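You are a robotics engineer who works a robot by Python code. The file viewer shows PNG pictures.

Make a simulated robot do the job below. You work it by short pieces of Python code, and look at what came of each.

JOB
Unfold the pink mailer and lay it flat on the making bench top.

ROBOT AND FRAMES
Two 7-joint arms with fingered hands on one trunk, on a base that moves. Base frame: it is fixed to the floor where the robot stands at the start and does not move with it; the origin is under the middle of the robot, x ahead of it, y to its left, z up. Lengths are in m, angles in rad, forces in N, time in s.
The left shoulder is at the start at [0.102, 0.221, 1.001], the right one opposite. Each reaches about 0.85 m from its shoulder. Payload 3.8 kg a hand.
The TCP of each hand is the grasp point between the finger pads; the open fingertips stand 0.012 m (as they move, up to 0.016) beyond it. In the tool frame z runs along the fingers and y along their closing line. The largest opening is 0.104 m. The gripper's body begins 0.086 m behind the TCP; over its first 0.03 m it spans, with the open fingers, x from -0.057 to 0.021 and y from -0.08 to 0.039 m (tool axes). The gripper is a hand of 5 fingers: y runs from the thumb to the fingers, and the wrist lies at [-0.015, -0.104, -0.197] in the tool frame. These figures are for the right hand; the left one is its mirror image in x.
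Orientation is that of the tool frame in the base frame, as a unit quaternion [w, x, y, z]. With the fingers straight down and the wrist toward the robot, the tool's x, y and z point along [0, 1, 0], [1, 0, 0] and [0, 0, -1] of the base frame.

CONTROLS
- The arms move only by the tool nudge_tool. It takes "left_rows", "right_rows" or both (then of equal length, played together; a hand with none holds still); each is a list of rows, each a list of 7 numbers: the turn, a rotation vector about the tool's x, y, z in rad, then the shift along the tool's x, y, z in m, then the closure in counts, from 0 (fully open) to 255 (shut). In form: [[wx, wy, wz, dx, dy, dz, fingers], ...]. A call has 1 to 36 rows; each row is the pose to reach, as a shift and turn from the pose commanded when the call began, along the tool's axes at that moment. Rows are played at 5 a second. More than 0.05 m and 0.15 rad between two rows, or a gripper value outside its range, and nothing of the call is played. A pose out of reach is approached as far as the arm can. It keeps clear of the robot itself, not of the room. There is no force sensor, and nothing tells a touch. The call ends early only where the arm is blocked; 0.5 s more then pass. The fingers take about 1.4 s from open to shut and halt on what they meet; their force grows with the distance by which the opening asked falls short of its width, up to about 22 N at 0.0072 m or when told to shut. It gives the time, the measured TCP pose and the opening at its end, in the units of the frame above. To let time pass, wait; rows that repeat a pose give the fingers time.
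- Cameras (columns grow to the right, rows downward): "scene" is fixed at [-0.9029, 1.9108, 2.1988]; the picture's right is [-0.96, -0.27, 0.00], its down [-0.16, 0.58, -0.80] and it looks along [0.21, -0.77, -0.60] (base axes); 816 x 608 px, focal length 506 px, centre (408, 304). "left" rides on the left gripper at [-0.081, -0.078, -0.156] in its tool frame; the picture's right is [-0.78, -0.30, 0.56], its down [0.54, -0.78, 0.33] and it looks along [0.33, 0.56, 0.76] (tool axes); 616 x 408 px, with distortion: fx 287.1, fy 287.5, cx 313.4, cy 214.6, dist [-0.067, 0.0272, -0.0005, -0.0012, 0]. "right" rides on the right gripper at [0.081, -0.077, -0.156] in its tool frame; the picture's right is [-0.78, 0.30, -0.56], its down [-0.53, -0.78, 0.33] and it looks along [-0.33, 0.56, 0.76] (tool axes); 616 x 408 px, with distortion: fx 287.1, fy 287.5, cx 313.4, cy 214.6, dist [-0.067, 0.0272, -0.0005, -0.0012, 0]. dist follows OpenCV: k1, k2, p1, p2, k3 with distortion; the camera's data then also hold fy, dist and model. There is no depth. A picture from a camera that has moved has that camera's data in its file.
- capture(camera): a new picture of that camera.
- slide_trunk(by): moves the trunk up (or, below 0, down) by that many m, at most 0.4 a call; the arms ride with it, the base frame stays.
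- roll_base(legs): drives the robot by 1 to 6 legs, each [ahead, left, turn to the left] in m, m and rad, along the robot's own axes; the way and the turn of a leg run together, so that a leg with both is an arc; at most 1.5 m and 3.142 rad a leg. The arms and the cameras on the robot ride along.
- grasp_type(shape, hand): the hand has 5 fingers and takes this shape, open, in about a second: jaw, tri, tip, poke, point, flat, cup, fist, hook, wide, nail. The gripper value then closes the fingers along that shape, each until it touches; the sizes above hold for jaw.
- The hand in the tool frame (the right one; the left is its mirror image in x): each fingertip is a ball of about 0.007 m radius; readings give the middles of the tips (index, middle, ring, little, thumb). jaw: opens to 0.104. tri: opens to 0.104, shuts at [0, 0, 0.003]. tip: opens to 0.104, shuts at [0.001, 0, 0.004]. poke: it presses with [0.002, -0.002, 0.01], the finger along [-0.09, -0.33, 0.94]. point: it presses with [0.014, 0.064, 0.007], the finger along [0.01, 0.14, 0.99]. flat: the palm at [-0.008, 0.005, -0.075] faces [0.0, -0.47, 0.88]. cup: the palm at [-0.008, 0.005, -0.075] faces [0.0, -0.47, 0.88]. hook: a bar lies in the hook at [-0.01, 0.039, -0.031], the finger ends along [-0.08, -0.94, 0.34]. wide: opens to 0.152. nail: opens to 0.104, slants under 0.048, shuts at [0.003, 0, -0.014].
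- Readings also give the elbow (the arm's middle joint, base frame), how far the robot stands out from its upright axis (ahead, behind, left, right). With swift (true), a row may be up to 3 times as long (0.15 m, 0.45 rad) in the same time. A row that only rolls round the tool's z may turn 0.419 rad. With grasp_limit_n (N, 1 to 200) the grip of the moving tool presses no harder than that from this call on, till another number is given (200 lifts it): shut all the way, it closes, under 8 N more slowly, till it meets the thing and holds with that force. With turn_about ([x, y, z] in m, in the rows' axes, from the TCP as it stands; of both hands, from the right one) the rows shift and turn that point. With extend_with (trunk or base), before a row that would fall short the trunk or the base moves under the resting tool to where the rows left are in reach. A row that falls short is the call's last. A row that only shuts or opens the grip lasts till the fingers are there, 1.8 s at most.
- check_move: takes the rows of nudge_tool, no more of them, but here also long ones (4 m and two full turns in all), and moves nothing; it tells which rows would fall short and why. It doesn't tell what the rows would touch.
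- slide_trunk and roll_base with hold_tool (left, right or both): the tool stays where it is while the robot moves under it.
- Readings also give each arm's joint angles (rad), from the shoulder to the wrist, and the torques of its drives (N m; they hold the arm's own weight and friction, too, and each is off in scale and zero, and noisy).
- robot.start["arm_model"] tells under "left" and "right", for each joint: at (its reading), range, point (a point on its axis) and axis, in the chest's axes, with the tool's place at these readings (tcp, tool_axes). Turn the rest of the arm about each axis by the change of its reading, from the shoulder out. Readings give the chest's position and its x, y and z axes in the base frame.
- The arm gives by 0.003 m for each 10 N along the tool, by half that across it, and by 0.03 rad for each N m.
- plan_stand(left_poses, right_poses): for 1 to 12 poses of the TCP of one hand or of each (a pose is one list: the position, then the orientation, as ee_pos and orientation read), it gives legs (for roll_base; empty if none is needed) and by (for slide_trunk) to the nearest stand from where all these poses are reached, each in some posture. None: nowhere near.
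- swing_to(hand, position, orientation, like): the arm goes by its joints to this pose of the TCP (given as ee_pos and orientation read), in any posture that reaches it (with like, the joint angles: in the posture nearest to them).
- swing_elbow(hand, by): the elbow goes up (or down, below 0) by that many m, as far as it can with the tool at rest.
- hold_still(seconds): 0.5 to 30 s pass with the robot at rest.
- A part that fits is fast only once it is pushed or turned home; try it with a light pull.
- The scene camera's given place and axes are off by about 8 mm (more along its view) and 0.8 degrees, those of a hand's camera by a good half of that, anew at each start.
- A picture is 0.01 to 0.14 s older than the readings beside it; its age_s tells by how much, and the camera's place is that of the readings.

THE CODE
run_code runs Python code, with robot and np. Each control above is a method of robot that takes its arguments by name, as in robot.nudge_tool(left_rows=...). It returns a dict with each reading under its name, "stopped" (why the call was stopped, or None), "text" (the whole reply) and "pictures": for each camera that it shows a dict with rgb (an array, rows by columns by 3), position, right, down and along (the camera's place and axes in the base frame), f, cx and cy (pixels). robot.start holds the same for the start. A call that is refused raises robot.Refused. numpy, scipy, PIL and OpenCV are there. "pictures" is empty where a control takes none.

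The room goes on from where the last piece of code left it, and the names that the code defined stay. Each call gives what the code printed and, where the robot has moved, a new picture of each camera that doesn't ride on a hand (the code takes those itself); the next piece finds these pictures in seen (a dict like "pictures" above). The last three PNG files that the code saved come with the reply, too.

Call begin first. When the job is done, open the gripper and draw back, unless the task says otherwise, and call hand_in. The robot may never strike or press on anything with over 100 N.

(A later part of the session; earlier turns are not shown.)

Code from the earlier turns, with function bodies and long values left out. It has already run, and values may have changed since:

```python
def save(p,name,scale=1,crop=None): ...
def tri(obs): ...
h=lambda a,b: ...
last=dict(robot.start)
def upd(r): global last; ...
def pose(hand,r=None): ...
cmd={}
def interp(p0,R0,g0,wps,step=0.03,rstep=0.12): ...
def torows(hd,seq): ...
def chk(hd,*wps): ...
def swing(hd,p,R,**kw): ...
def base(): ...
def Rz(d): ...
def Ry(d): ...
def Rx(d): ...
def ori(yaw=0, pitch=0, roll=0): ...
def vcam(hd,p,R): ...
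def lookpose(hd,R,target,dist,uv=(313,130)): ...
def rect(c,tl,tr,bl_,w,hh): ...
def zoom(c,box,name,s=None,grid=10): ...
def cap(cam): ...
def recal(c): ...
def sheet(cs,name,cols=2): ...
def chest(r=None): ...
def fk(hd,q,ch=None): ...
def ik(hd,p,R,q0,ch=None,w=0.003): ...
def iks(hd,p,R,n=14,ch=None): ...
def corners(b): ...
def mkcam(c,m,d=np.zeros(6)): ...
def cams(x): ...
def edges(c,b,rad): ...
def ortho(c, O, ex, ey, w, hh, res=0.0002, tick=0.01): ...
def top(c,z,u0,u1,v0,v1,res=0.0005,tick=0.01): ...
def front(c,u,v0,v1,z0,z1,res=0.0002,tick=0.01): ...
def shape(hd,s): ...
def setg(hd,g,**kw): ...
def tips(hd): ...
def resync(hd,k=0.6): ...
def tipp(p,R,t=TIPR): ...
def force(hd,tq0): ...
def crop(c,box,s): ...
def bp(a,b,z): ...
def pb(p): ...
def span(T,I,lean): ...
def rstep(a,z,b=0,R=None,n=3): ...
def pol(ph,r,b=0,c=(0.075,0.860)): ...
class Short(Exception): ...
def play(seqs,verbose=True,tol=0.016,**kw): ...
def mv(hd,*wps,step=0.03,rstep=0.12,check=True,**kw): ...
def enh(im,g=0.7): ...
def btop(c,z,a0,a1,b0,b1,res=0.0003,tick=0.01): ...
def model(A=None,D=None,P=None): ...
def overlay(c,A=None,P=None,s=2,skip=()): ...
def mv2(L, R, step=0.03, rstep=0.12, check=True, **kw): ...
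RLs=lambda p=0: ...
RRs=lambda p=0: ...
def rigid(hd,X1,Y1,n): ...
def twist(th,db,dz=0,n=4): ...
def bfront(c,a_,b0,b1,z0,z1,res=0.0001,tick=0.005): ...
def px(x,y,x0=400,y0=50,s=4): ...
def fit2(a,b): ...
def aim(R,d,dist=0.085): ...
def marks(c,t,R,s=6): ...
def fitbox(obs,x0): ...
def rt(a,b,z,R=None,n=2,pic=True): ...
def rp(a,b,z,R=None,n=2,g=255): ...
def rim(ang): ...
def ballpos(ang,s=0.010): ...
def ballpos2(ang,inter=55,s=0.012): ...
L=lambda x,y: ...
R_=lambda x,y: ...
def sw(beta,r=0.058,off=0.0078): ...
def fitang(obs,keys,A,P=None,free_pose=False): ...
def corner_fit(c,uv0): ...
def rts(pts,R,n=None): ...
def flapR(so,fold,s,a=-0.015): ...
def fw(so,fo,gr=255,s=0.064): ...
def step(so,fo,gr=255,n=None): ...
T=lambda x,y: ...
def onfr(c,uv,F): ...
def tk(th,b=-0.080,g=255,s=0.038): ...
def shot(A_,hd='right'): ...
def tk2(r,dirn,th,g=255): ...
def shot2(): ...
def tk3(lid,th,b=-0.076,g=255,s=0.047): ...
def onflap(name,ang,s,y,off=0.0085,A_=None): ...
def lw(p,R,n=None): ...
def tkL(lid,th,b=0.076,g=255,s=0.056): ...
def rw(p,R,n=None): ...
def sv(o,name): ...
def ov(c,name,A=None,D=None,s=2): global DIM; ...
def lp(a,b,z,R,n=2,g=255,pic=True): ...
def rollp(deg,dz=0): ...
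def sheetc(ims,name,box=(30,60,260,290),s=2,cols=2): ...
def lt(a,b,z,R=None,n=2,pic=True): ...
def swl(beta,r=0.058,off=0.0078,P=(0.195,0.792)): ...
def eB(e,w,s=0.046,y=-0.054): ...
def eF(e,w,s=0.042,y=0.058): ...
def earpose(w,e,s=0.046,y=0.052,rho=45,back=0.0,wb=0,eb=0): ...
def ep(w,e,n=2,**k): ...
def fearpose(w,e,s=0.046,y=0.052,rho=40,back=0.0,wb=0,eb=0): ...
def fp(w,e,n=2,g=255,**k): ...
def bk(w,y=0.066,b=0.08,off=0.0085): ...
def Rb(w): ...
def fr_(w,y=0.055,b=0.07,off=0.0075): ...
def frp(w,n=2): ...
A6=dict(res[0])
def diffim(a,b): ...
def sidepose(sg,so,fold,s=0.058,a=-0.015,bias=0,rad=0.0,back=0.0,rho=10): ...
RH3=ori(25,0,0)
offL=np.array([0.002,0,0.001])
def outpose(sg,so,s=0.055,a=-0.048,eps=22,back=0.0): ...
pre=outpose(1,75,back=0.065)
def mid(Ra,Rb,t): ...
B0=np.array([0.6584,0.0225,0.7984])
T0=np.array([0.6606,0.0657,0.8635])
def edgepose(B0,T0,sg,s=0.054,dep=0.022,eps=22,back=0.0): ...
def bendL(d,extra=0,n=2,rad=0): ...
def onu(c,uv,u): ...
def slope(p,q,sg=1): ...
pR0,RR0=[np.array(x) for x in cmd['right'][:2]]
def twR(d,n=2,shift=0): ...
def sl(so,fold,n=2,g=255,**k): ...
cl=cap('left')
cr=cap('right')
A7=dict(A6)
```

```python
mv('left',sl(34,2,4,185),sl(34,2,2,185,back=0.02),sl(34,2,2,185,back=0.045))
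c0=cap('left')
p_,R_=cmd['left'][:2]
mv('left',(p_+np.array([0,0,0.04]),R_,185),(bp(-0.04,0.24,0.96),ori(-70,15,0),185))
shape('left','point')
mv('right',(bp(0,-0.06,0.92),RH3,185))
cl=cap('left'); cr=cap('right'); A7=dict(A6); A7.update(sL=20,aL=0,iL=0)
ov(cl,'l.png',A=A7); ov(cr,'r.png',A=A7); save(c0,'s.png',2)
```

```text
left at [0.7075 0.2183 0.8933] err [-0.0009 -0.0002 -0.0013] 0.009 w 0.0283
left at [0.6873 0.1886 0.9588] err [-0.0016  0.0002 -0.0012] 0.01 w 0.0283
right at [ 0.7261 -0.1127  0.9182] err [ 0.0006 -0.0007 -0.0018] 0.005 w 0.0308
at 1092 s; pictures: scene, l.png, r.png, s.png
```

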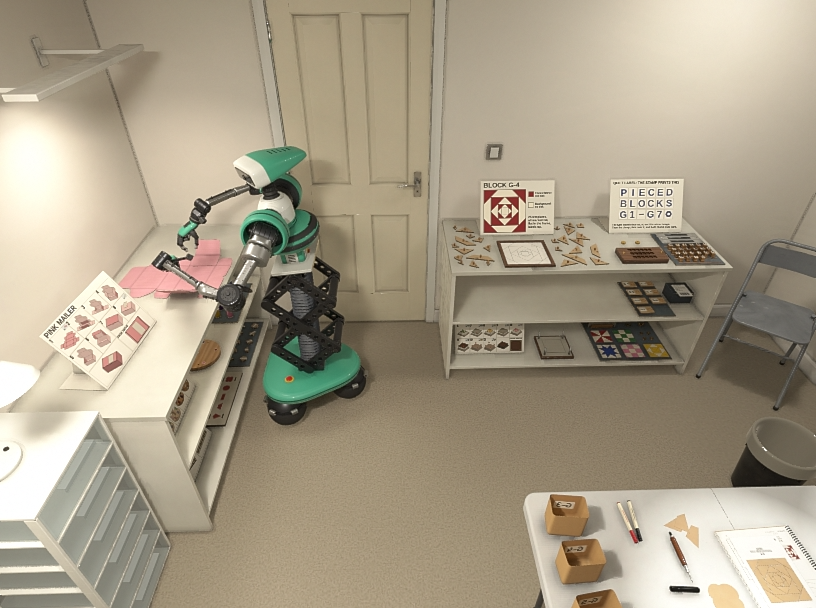

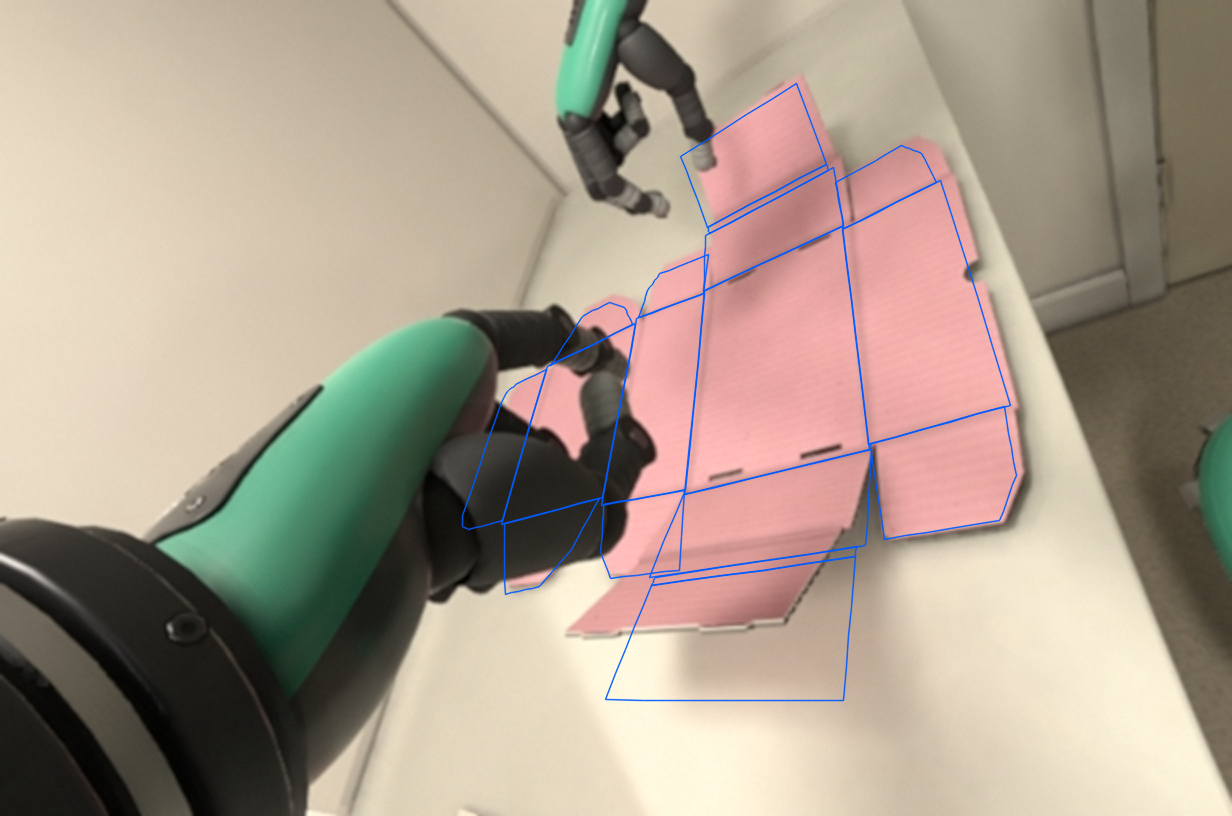

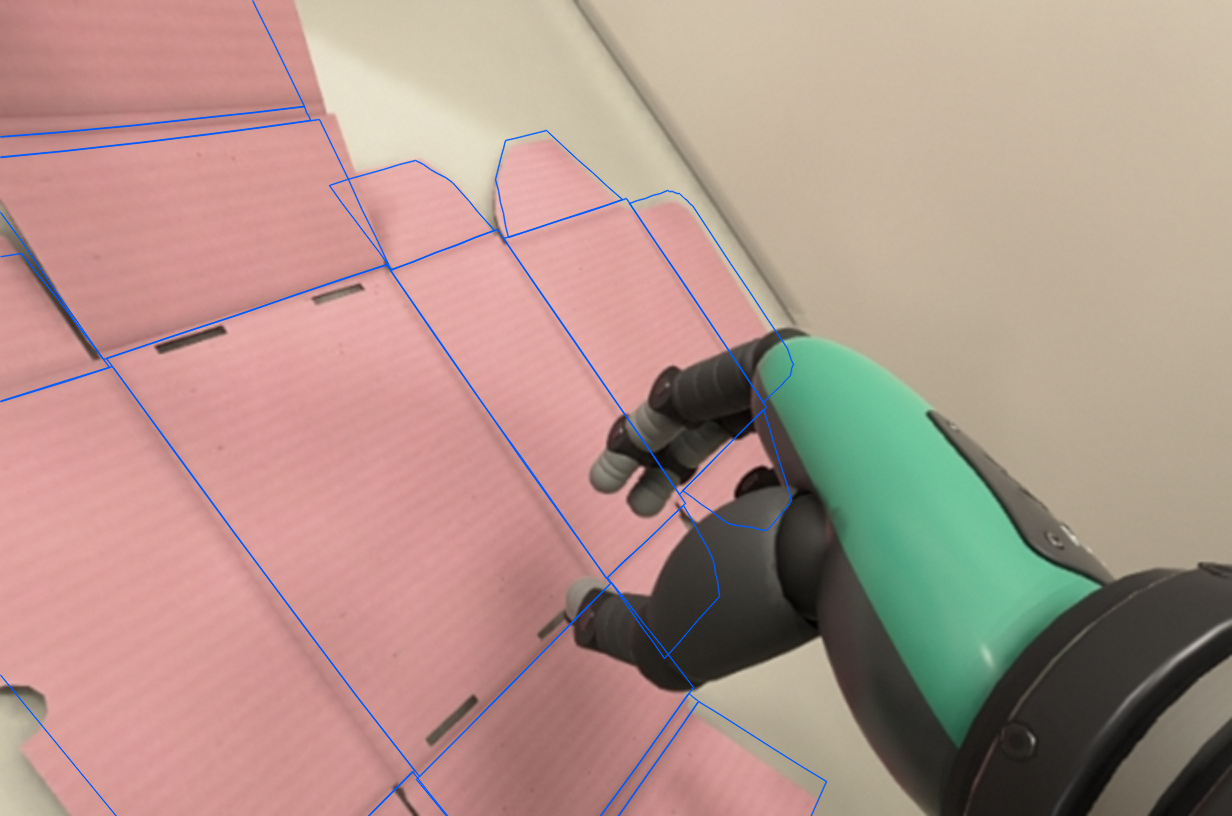

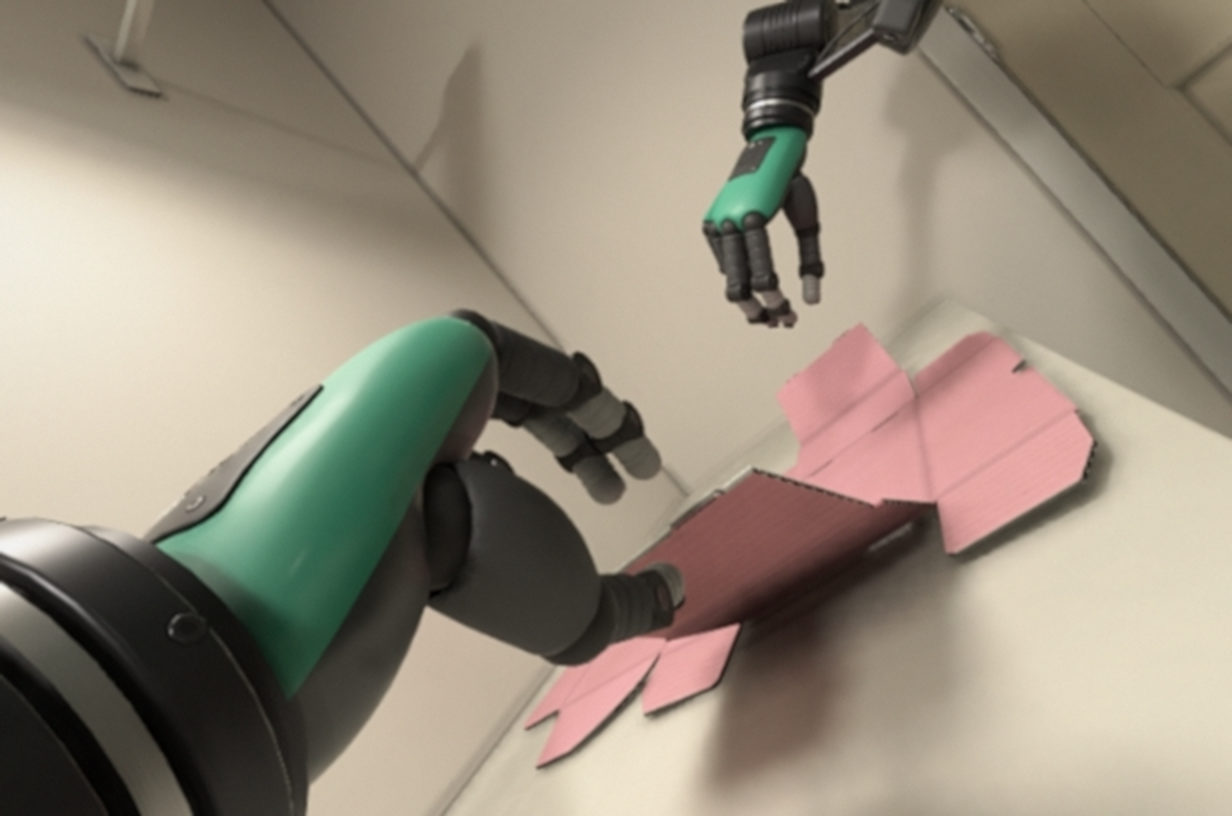

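```python
obs=[(cl,h(787,620),'iL',2),(cl,h(566,633),'iL',1),(cl,h(849,528),'sL',2),(cr,h(334,114),'sL',1),(c0,h(751,469),'iL',2),(c0,h(884,500),'sL',2),
(cl,h(803,74),'iR',1),(cl,h(1018,407),'F',1),(cl,h(950,174),'F',2),(cr,h(22,748),'F',2)][:-1]+[
(cr,h(385,264),'base',2),(cr,h(99,359),'base',3),(cr,h(398,787),'base',0),(cl,h(874,447),'base',3),(cl,h(851,222),'base',0),(c0,h(934,501),'base',3),(cr,h(505,242),'Bk',2),(cl,h(641,316),'Bk',1)]
A7=dict(A6); A7.update(sL=27,aL=10,iL=0)
res=fitang(obs,['sL','aL','aR','F'],A7,free_pose=True); print(res[1])
```

```text
{'sL': np.float64(31.4), 'aL': np.float64(8.5), 'aR': np.float64(55.6), 'F': np.float64(4.0)} [ 0.7209 -0.0525 -2.7144] [ 1.9  0.8 -4.2 -1.4  1.1 -2.   1.3 -0.1  4.6 -1.2 -0.2  1.6 -1.3 -0.7 -2.7  0.5  1.3  0.3  0.7  2.4  0.5 -2.1  0.1  1.5 -1.8  1.9  0.6 -0.1 -0.1  5.  -2.6
 -2.8  1.3 -2.9]
[ 0.7209 -0.0525 -2.7144]
at 1092 s; pictures: none, as the robot has not moved
```

```python
A6=dict(res[0]); A6.update(aR=28); BX=np.array([0.7209,-0.0525,0.]); BY=-2.7
mv('right',(bp(0,-0.03,0.87),RH3,255,4),(bp(0,0.0,0.84),RH3,255),(bp(0,0.0,0.805),RH3,255))
tr0=np.array(last['right_joint torques'])
mv('right',(bp(0,0.0,0.788),RH3,255,4),tol=0.035); print('F',force('right',tr0),pb(pose('right')[0]))
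RL2=ori(-55+BY,5,0)
def so_(so,s=0.070,off=0.0075,a=-0.015):
    t=np.radians(so); return bp(a,0.113+s*np.cos(t)-off*np.sin(t),0.783+s*np.sin(t)+off*np.cos(t))
mv('left',lw(so_(45)+[0,0,0.06],RL2),lw(so_(45),RL2,3))
print([pb(t).round(3) for t in tips('left')])
mv('left',*[lw(so_(w),RL2,2) for w in (35,27,19,11,4)])
t0=np.array(last['left_joint torques']); ims=[]
p_=pb(so_(0)); lt(p_[0],p_[1],0.7885,R=RL2,n=3)
ims.append(cap('left'))
sheet(ims,'s.png')
```

```text
right at [ 0.7216 -0.0537  0.8057] err [ 0.0007 -0.0012  0.0007] 0.006 w 0.0001
right at [ 0.723  -0.0529  0.7939] err [ 0.0021 -0.0004  0.0059] 0.009 w 0.0001
F [ 1.4 -1.   8.9] [ 0.0021 -0.0003  0.7939]
left at [0.6875 0.1671 0.8298] err [-0.0036  0.0005 -0.0024] 0.008 w 0.0959
[array([-0.019,  0.159,  0.836]), array([-0.044,  0.233,  0.887]), array([-0.032,  0.245,  0.892]), array([-0.022,  0.252,  0.895]), array([-0.041,  0.184,  0.859])]
left at [0.6887 0.1905 0.7884] err [-0.0035 -0.0012 -0.0014] 0.008 w 0.0959
tip [-0.0185  0.1834  0.7865] F [ 1.7 -0.4  0.8]
at 1100 s; pictures: scene, s.png
```

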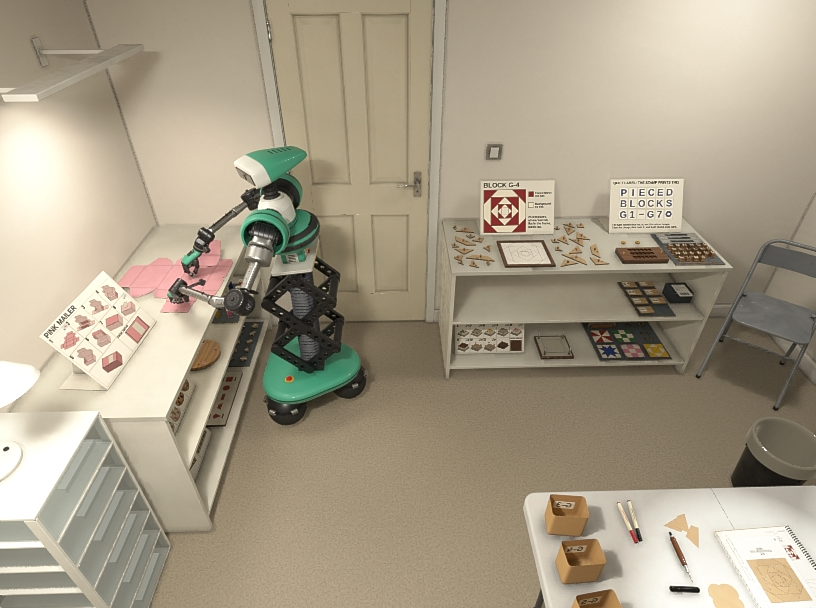

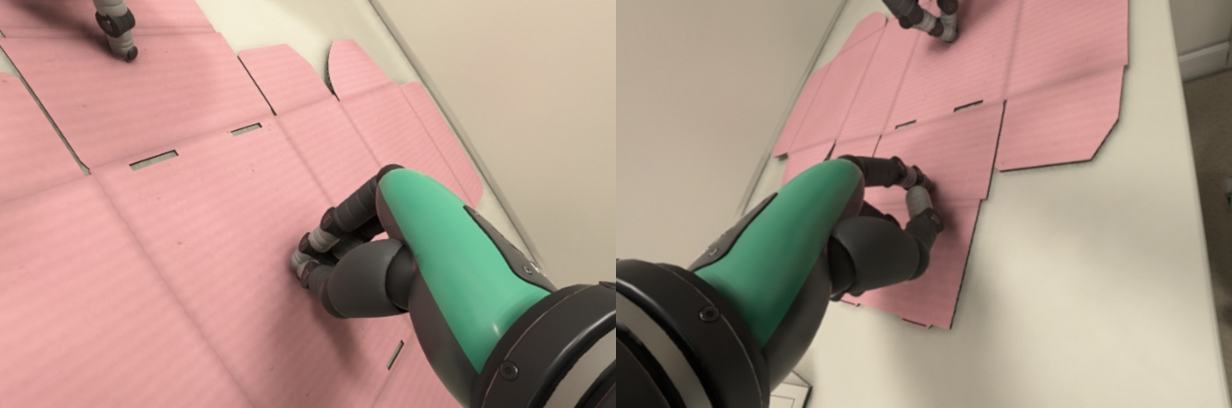

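```python
ims=[]
lt(-0.015,0.183,0.786,R=RL2,n=2,pic=False)
lt(-0.015,0.183,0.797,R=RL2,n=2,pic=False)
lt(-0.015,0.205,0.815,R=RL2,n=2,pic=False)
lt(-0.015,0.232,0.812,R=RL2,n=2,pic=False)
lt(-0.015,0.235,0.787,R=RL2,n=4,pic=False)
mv('left',lw(bp(-0.015,0.235,0.80),RL2,3),lw(bp(-0.015,0.23,0.84),RL2,4),lw(bp(-0.02,0.19,0.90),RL2))
cl=cap('left'); cr=cap('right'); A7=dict(A6); A7.update(sL=5,aL=2,iL=0)
ov(cl,'l.png',A=A7); ov(cr,'r.png',A=A7);
```

```text
tip [-0.0179  0.1833  0.7876] F [-0.9  1.1  4.1]
tip [-0.0167  0.1826  0.7967] F [-0.9 -0.1 -1. ]
tip [-0.017   0.2045  0.8139] F [-1.2 -0.7 -0.7]
tip [-0.0165  0.2308  0.8128] F [ 0.9 -2.9 -1.7]
tip [-0.0169  0.233   0.788 ] F [ 2.  -3.1  1.3]
left at [0.685  0.1993 0.8936] err [-0.0026 -0.0003 -0.0008] 0.004 w 0.0
at 1107 s; pictures: scene, l.png, r.png
```

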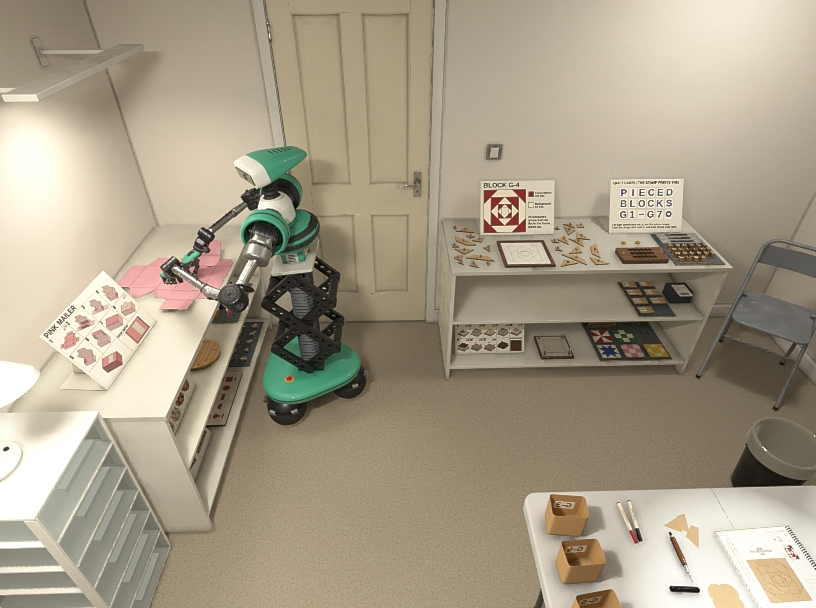

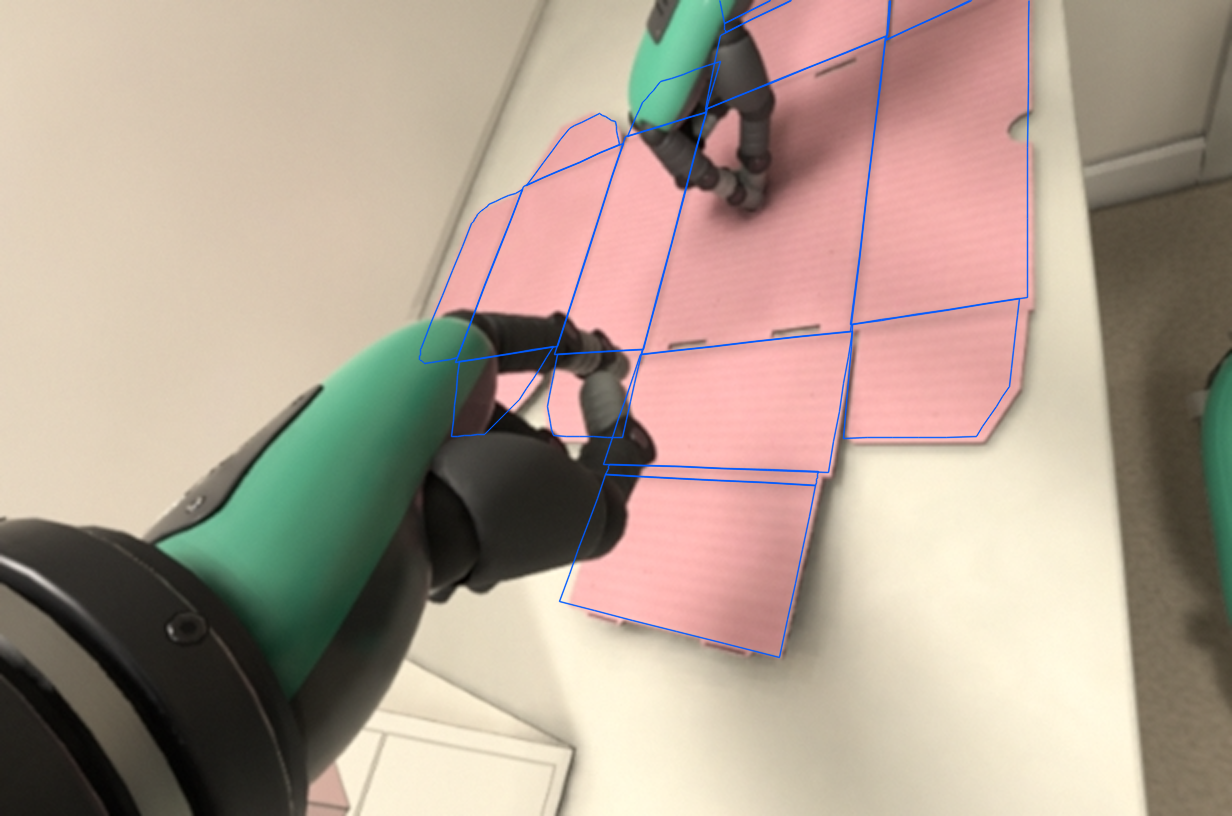

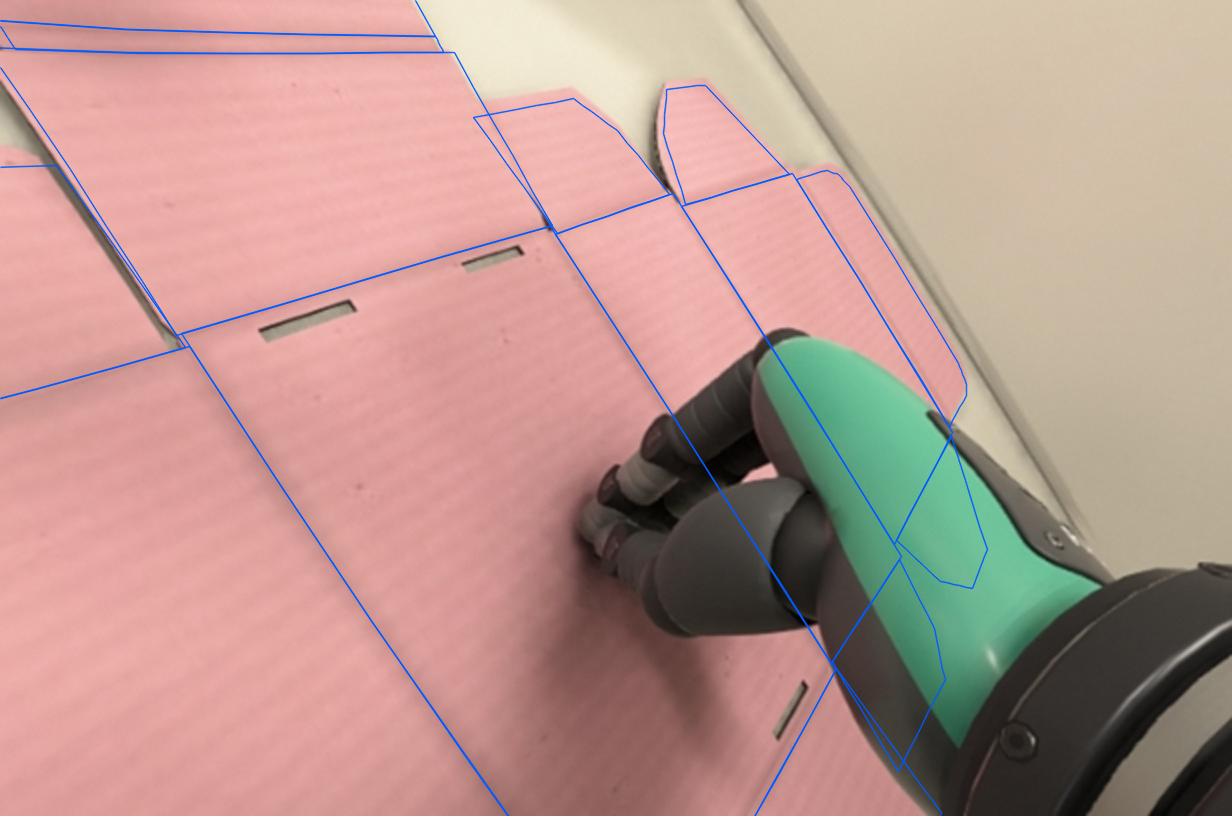

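```python
A6=dict(A7); A6.update(sL=4,aL=1,iL=0)
mv('right',(bp(0,0.0,0.82),RH3,255),(bp(0,-0.05,0.89),RH3,255),(bp(-0.03,-0.23,0.94),ori(60,10,0),185))
mv('left',(bp(-0.02,0.12,0.92),ori(-35,0,0),0))
shape('left','tri'); setg('left',255)
LH3=ori(-25,0,0)
mv('left',(bp(0,0.0,0.89),LH3,255))
cl=cap('left'); cr=cap('right'); 
ov(cl,'l.png'); ov(cr,'r.png'); print(last['left_joint angles'],last['right_joint angles'])
```

```text
right at [ 0.6811 -0.2826  0.9416] err [ 0.001  -0.0018  0.0016] 0.008 w 0.0292
left at [0.7056 0.0659 0.9203] err [-0.001  -0.0024  0.0003] 0.006 w 0.0
left at [ 0.7188 -0.0511  0.8905] err [-0.0021  0.0014  0.0005] 0.002 w 0.0001
[0.913, 0.227, -0.967, 1.737, 0.433, -1.445, 0.62] [1.19, 1.471, -1.196, 1.843, 2.131, -0.876, -0.942]
at 1119 s; pictures: scene, l.png, r.png
```

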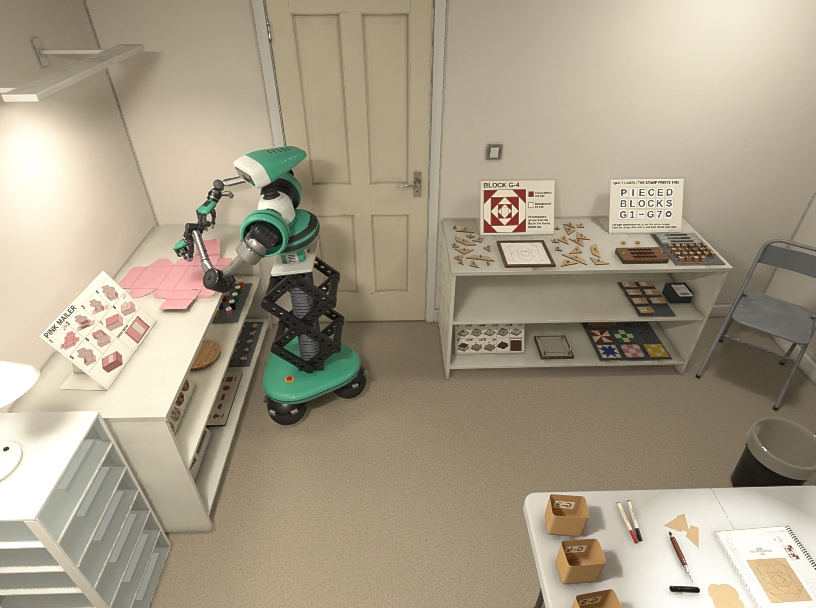

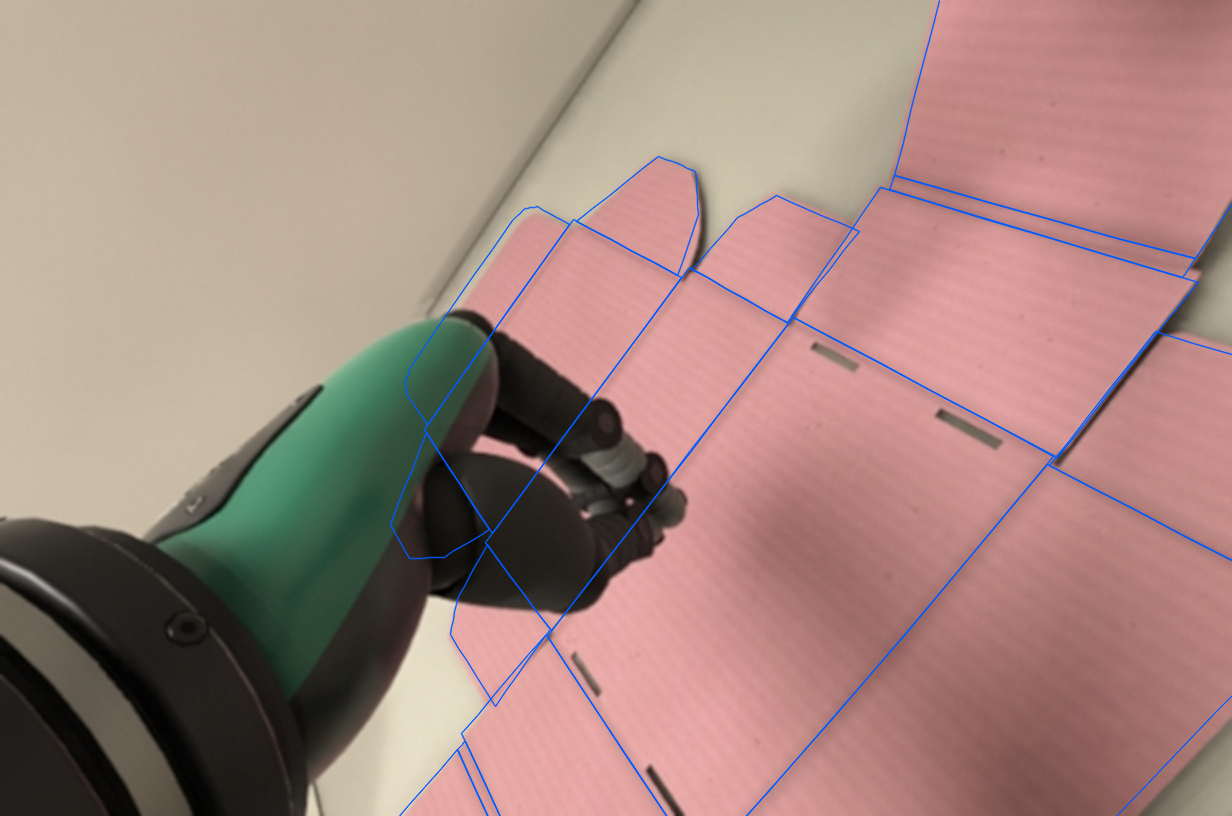

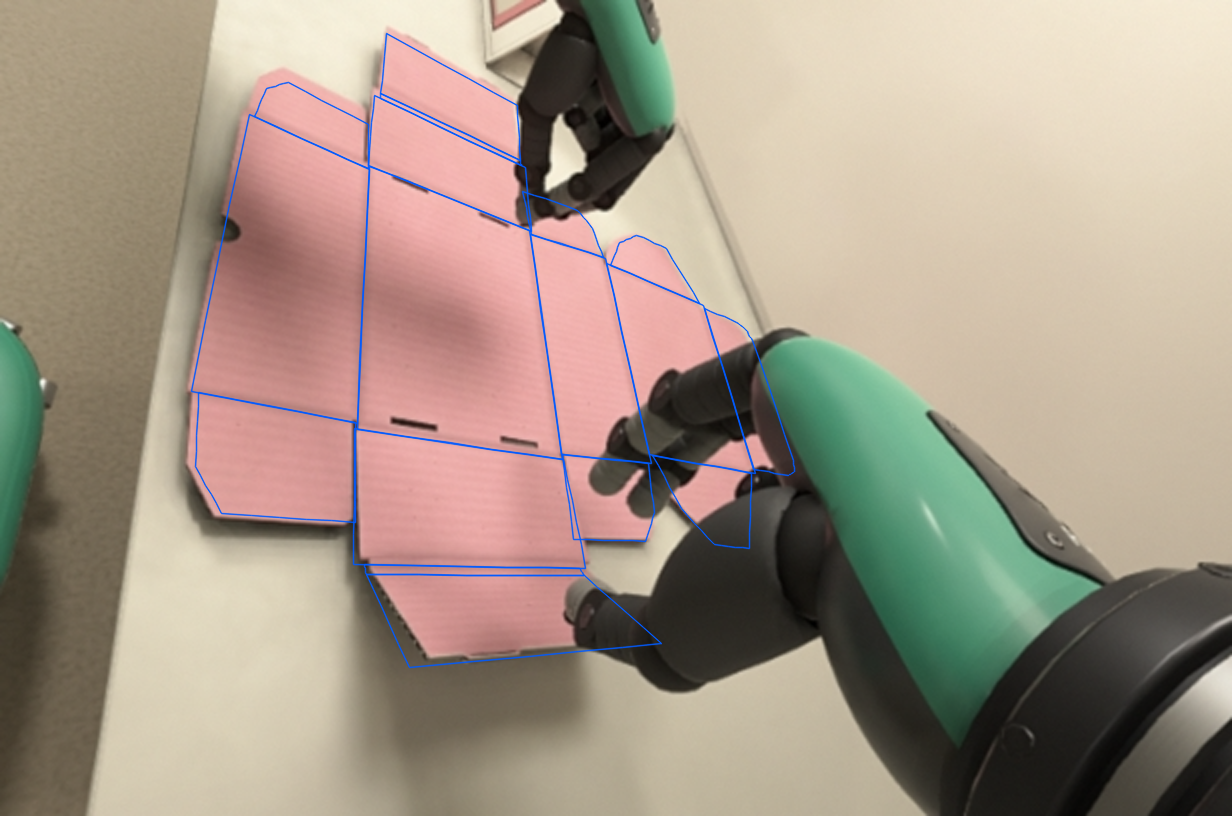

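```python
mv('left',(bp(0,-0.035,0.85),LH3,255),(bp(0,-0.035,0.805),LH3,255))
t0=np.array(last['left_joint torques'])
mv('left',(bp(0,-0.035,0.785),LH3,255,4),tol=0.035); print('F',force('left',t0),pb(pose('left')[0]))
pre=sidepose(-1,5,45,s=0.0595,back=0.045,rho=15)
path=[pre,sidepose(-1,5,45,s=0.0595,rho=15),sidepose(-1,35,8,s=0.0595,bias=12,rho=15),sidepose(-1,63,-29,s=0.0595,bias=14,rho=15)]
chk('right',(pre[0]+[0,0.02,0.04],pre[1],185),*[(P[0],P[1],185) for P in path])
q=np.array([0.5,0.6,-0.2,1.3,2.1,-1.5,-1.7])
for P in path:
    r_=ik('right',P[0],P[1],q); q=r_[0]; o=fk('right',r_[0]); print(P[0].round(3),r_[0].round(2),round(r_[1],4),'elb',o[2][3].round(2),'wr',o[2][5].round(3),'cam',(P[0]+P[1]@np.array([0.081,-0.078,-0.156])).round(3))
```

```text
left at [ 0.7171 -0.0879  0.8036] err [-0.0022 -0.0005 -0.0014] 0.002 w 0.0001
left at [ 0.7189 -0.0889  0.7936] err [-0.0004 -0.0015  0.0086] 0.013 w 0.0001
F [-3.   4.7 17.1] [-0.0003 -0.0365  0.7936]
every row is in reach
right fingertips at the last pose, as now bent (base frame): [[0.731, -0.023, 0.911], [0.749, -0.023, 0.913], [0.767, -0.088, 0.907], [0.777, -0.095, 0.909], [0.744, -0.038, 0.871]]
[ 0.682 -0.317  0.872] [ 0.31  0.78  0.06  1.25  2.11 -1.57 -1.77] 0.0 elb [ 0.32 -0.42  0.97] wr [ 0.636 -0.52   0.954] cam [ 0.557 -0.454  0.921]
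[ 0.695 -0.289  0.839] [ 0.35  0.7  -0.    1.19  2.05 -1.54 -1.82] 0.0 elb [ 0.34 -0.4   0.96] wr [ 0.649 -0.492  0.921] cam [ 0.569 -0.427  0.888]
[ 0.695 -0.279  0.874] [ 0.4   0.57  0.12  1.05  2.18 -1.69 -1.8 ] 0.0 elb [ 0.35 -0.37  0.95] wr [ 0.648 -0.498  0.885] cam [ 0.57  -0.425  0.874]
[ 0.696 -0.255  0.893] [ 0.4   0.45  0.2   1.04  2.23 -1.72 -1.75] 0.0 elb [ 0.35 -0.34  0.93] wr [ 0.65  -0.472  0.862] cam [ 0.571 -0.398  0.864]
at 1121 s; pictures: scene
```

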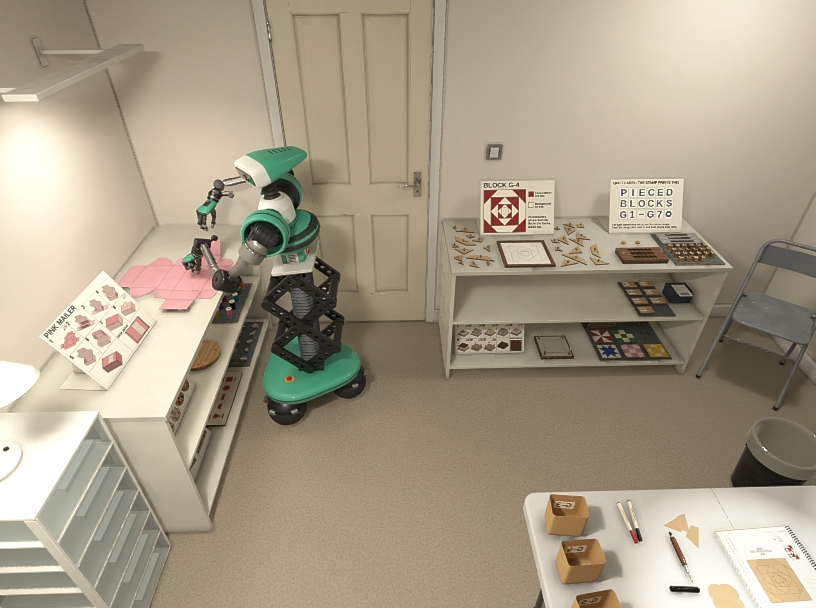

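```python
upd(robot.swing_elbow(hand='right',by=-0.08)); print(last['right_joint angles'])
mv('right',(pre[0]+[0,0.012,0.035],pre[1],185),(*pre,185))
print(last['right_joint angles'])
cl=cap('left'); cr=cap('right'); A7=dict(A6); A7.update(sR=5,aR=23,iR=22)
ov(cl,'l.png',A=A7); ov(cr,'r.png',A=A7);
```

```text
[0.347, 1.234, -0.18, 1.843, 1.836, -1.11, -0.819]
right at [ 0.6834 -0.3179  0.8738] err [ 0.0016 -0.0014  0.0017] 0.009 w 0.0295
[0.314, 0.855, -0.033, 1.253, 2.204, -1.517, -1.81]
at 1126 s; pictures: scene, l.png, r.png
```

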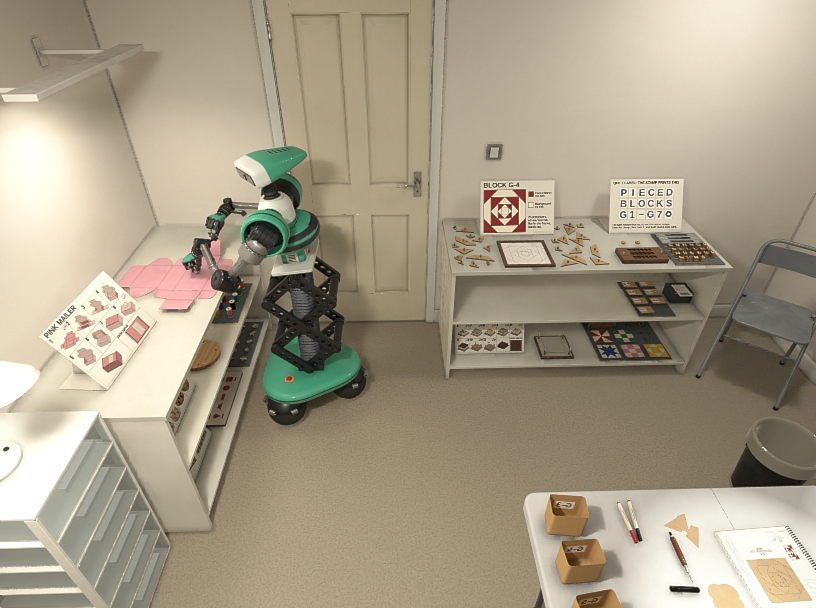

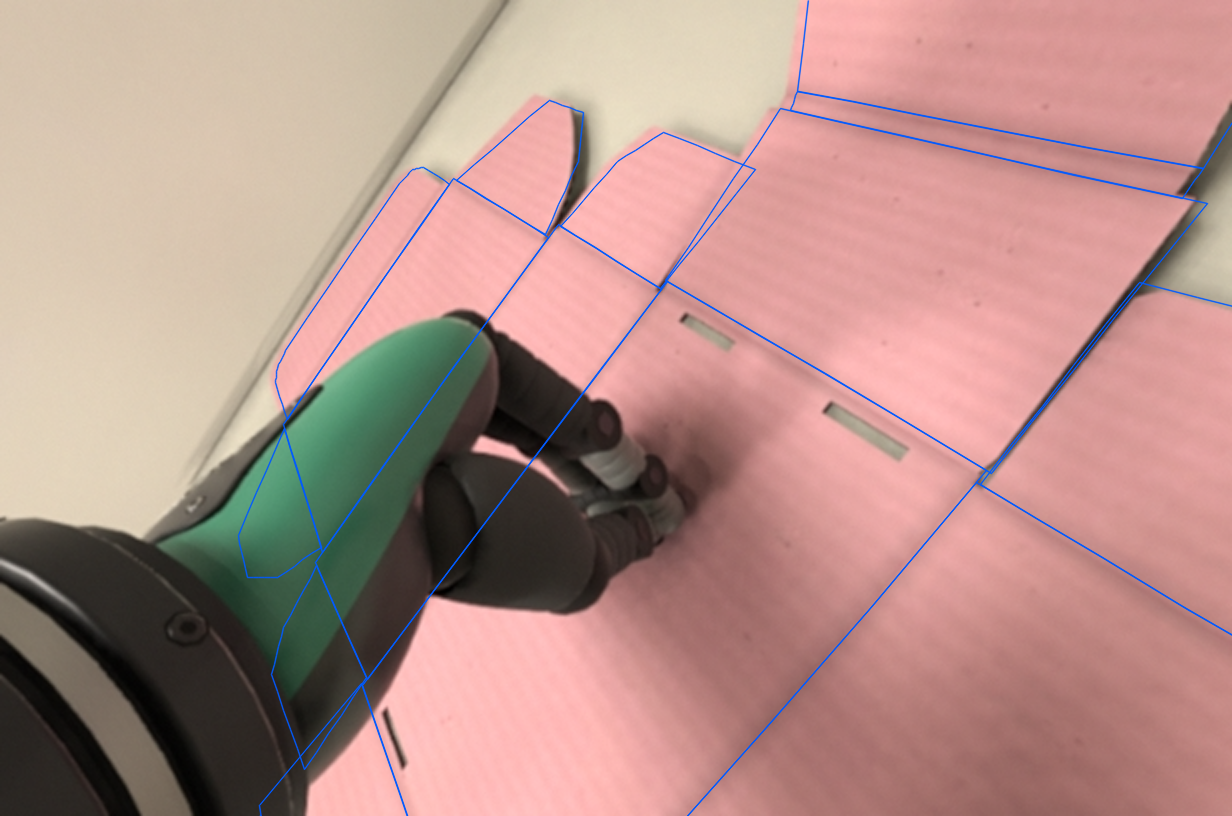

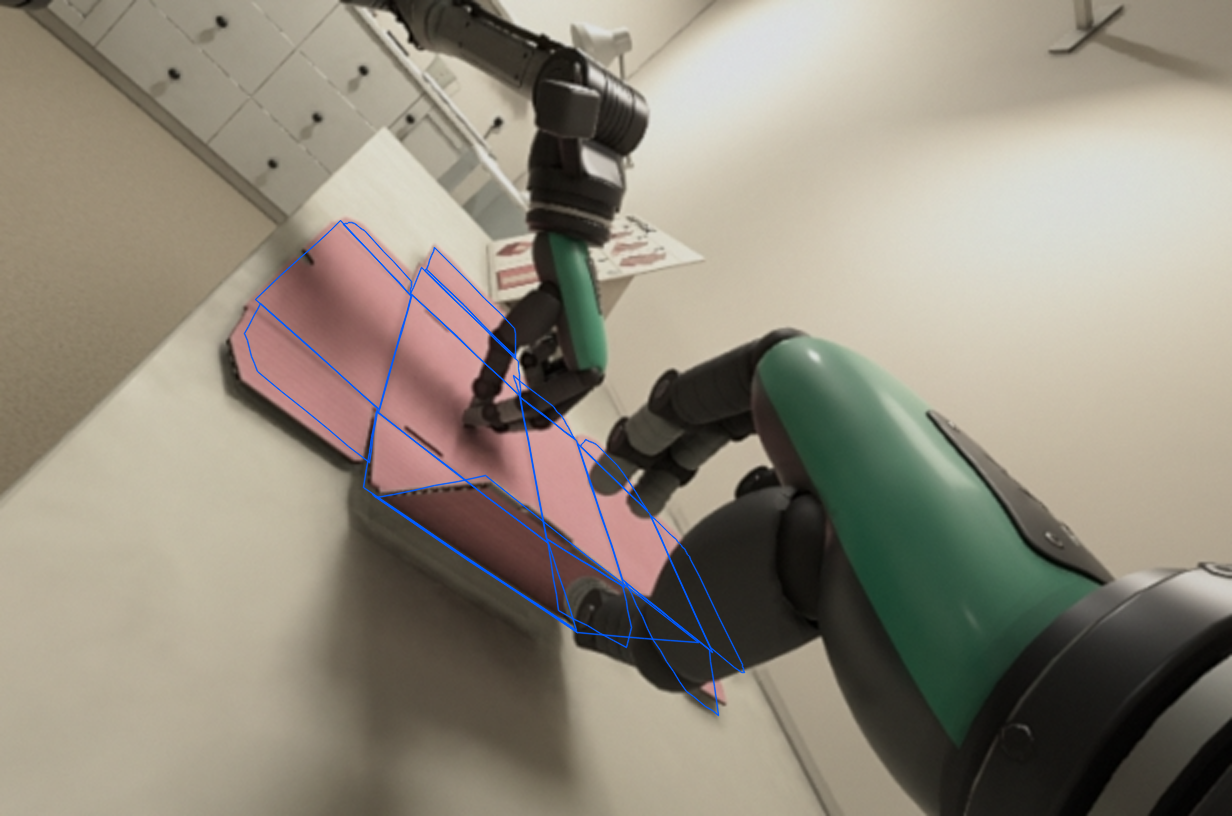

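```python
def sr(so,fold,n=2,g=255,**k):
    P=sidepose(-1,so,fold,s=0.0595,rho=15,**k); return (P[0]+np.array([0,0.0005,0.0003]),P[1],g,n)
mv('right',sr(5,44,2,185,back=0.022),sr(5,44,3,185))
tr0=np.array(last['right_joint torques'])
setg('right',255,grasp_limit_n=200)
print(last['right_fingertips'],force('right',tr0))
ims=[cap('left'),cap('right')]
mv('right',sr(9,38,bias=2),sr(14,31,bias=4),sr(21,23,bias=7),sr(28,16,bias=9),sr(35,8,bias=12))
print(last['right_fingertips'],force('right',tr0),last['right_joint angles'])
cl=cap('left'); cr=cap('right'); 
A7=dict(A6); A7.update(sR=35,aR=4,iR=4)
ov(cl,'l.png',A=A7); ov(cr,'r.png',A=A7); sheet(ims,'s.png')
```

```text
right at [ 0.6962 -0.2904  0.8393] err [ 0.0015 -0.0009  0.0009] 0.009 w 0.0295
[[0.0088, 0.0043, 0.0045], [-0.0097, 0.0043, 0.0027], [-0.0256, -0.007, -0.0592], [-0.0355, -0.0078, -0.065], [0.0001, -0.0081, 0.0032]] [-1.1  0.3  0.3]
right at [ 0.6955 -0.2795  0.8727] err [ 0.0004 -0.0006 -0.0018] 0.01 w 0.0
[[0.01, 0.0031, 0.0032], [-0.0103, 0.0047, 0.0047], [-0.0252, -0.0037, -0.0656], [-0.0368, -0.0055, -0.0695], [-0.0006, -0.0074, 0.0022]] [-0.6  1.5 -3.6] [0.393, 0.672, -0.038, 1.058, 2.344, -1.611, -1.859]
at 1132 s; pictures: scene, l.png, r.png, s.png
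```

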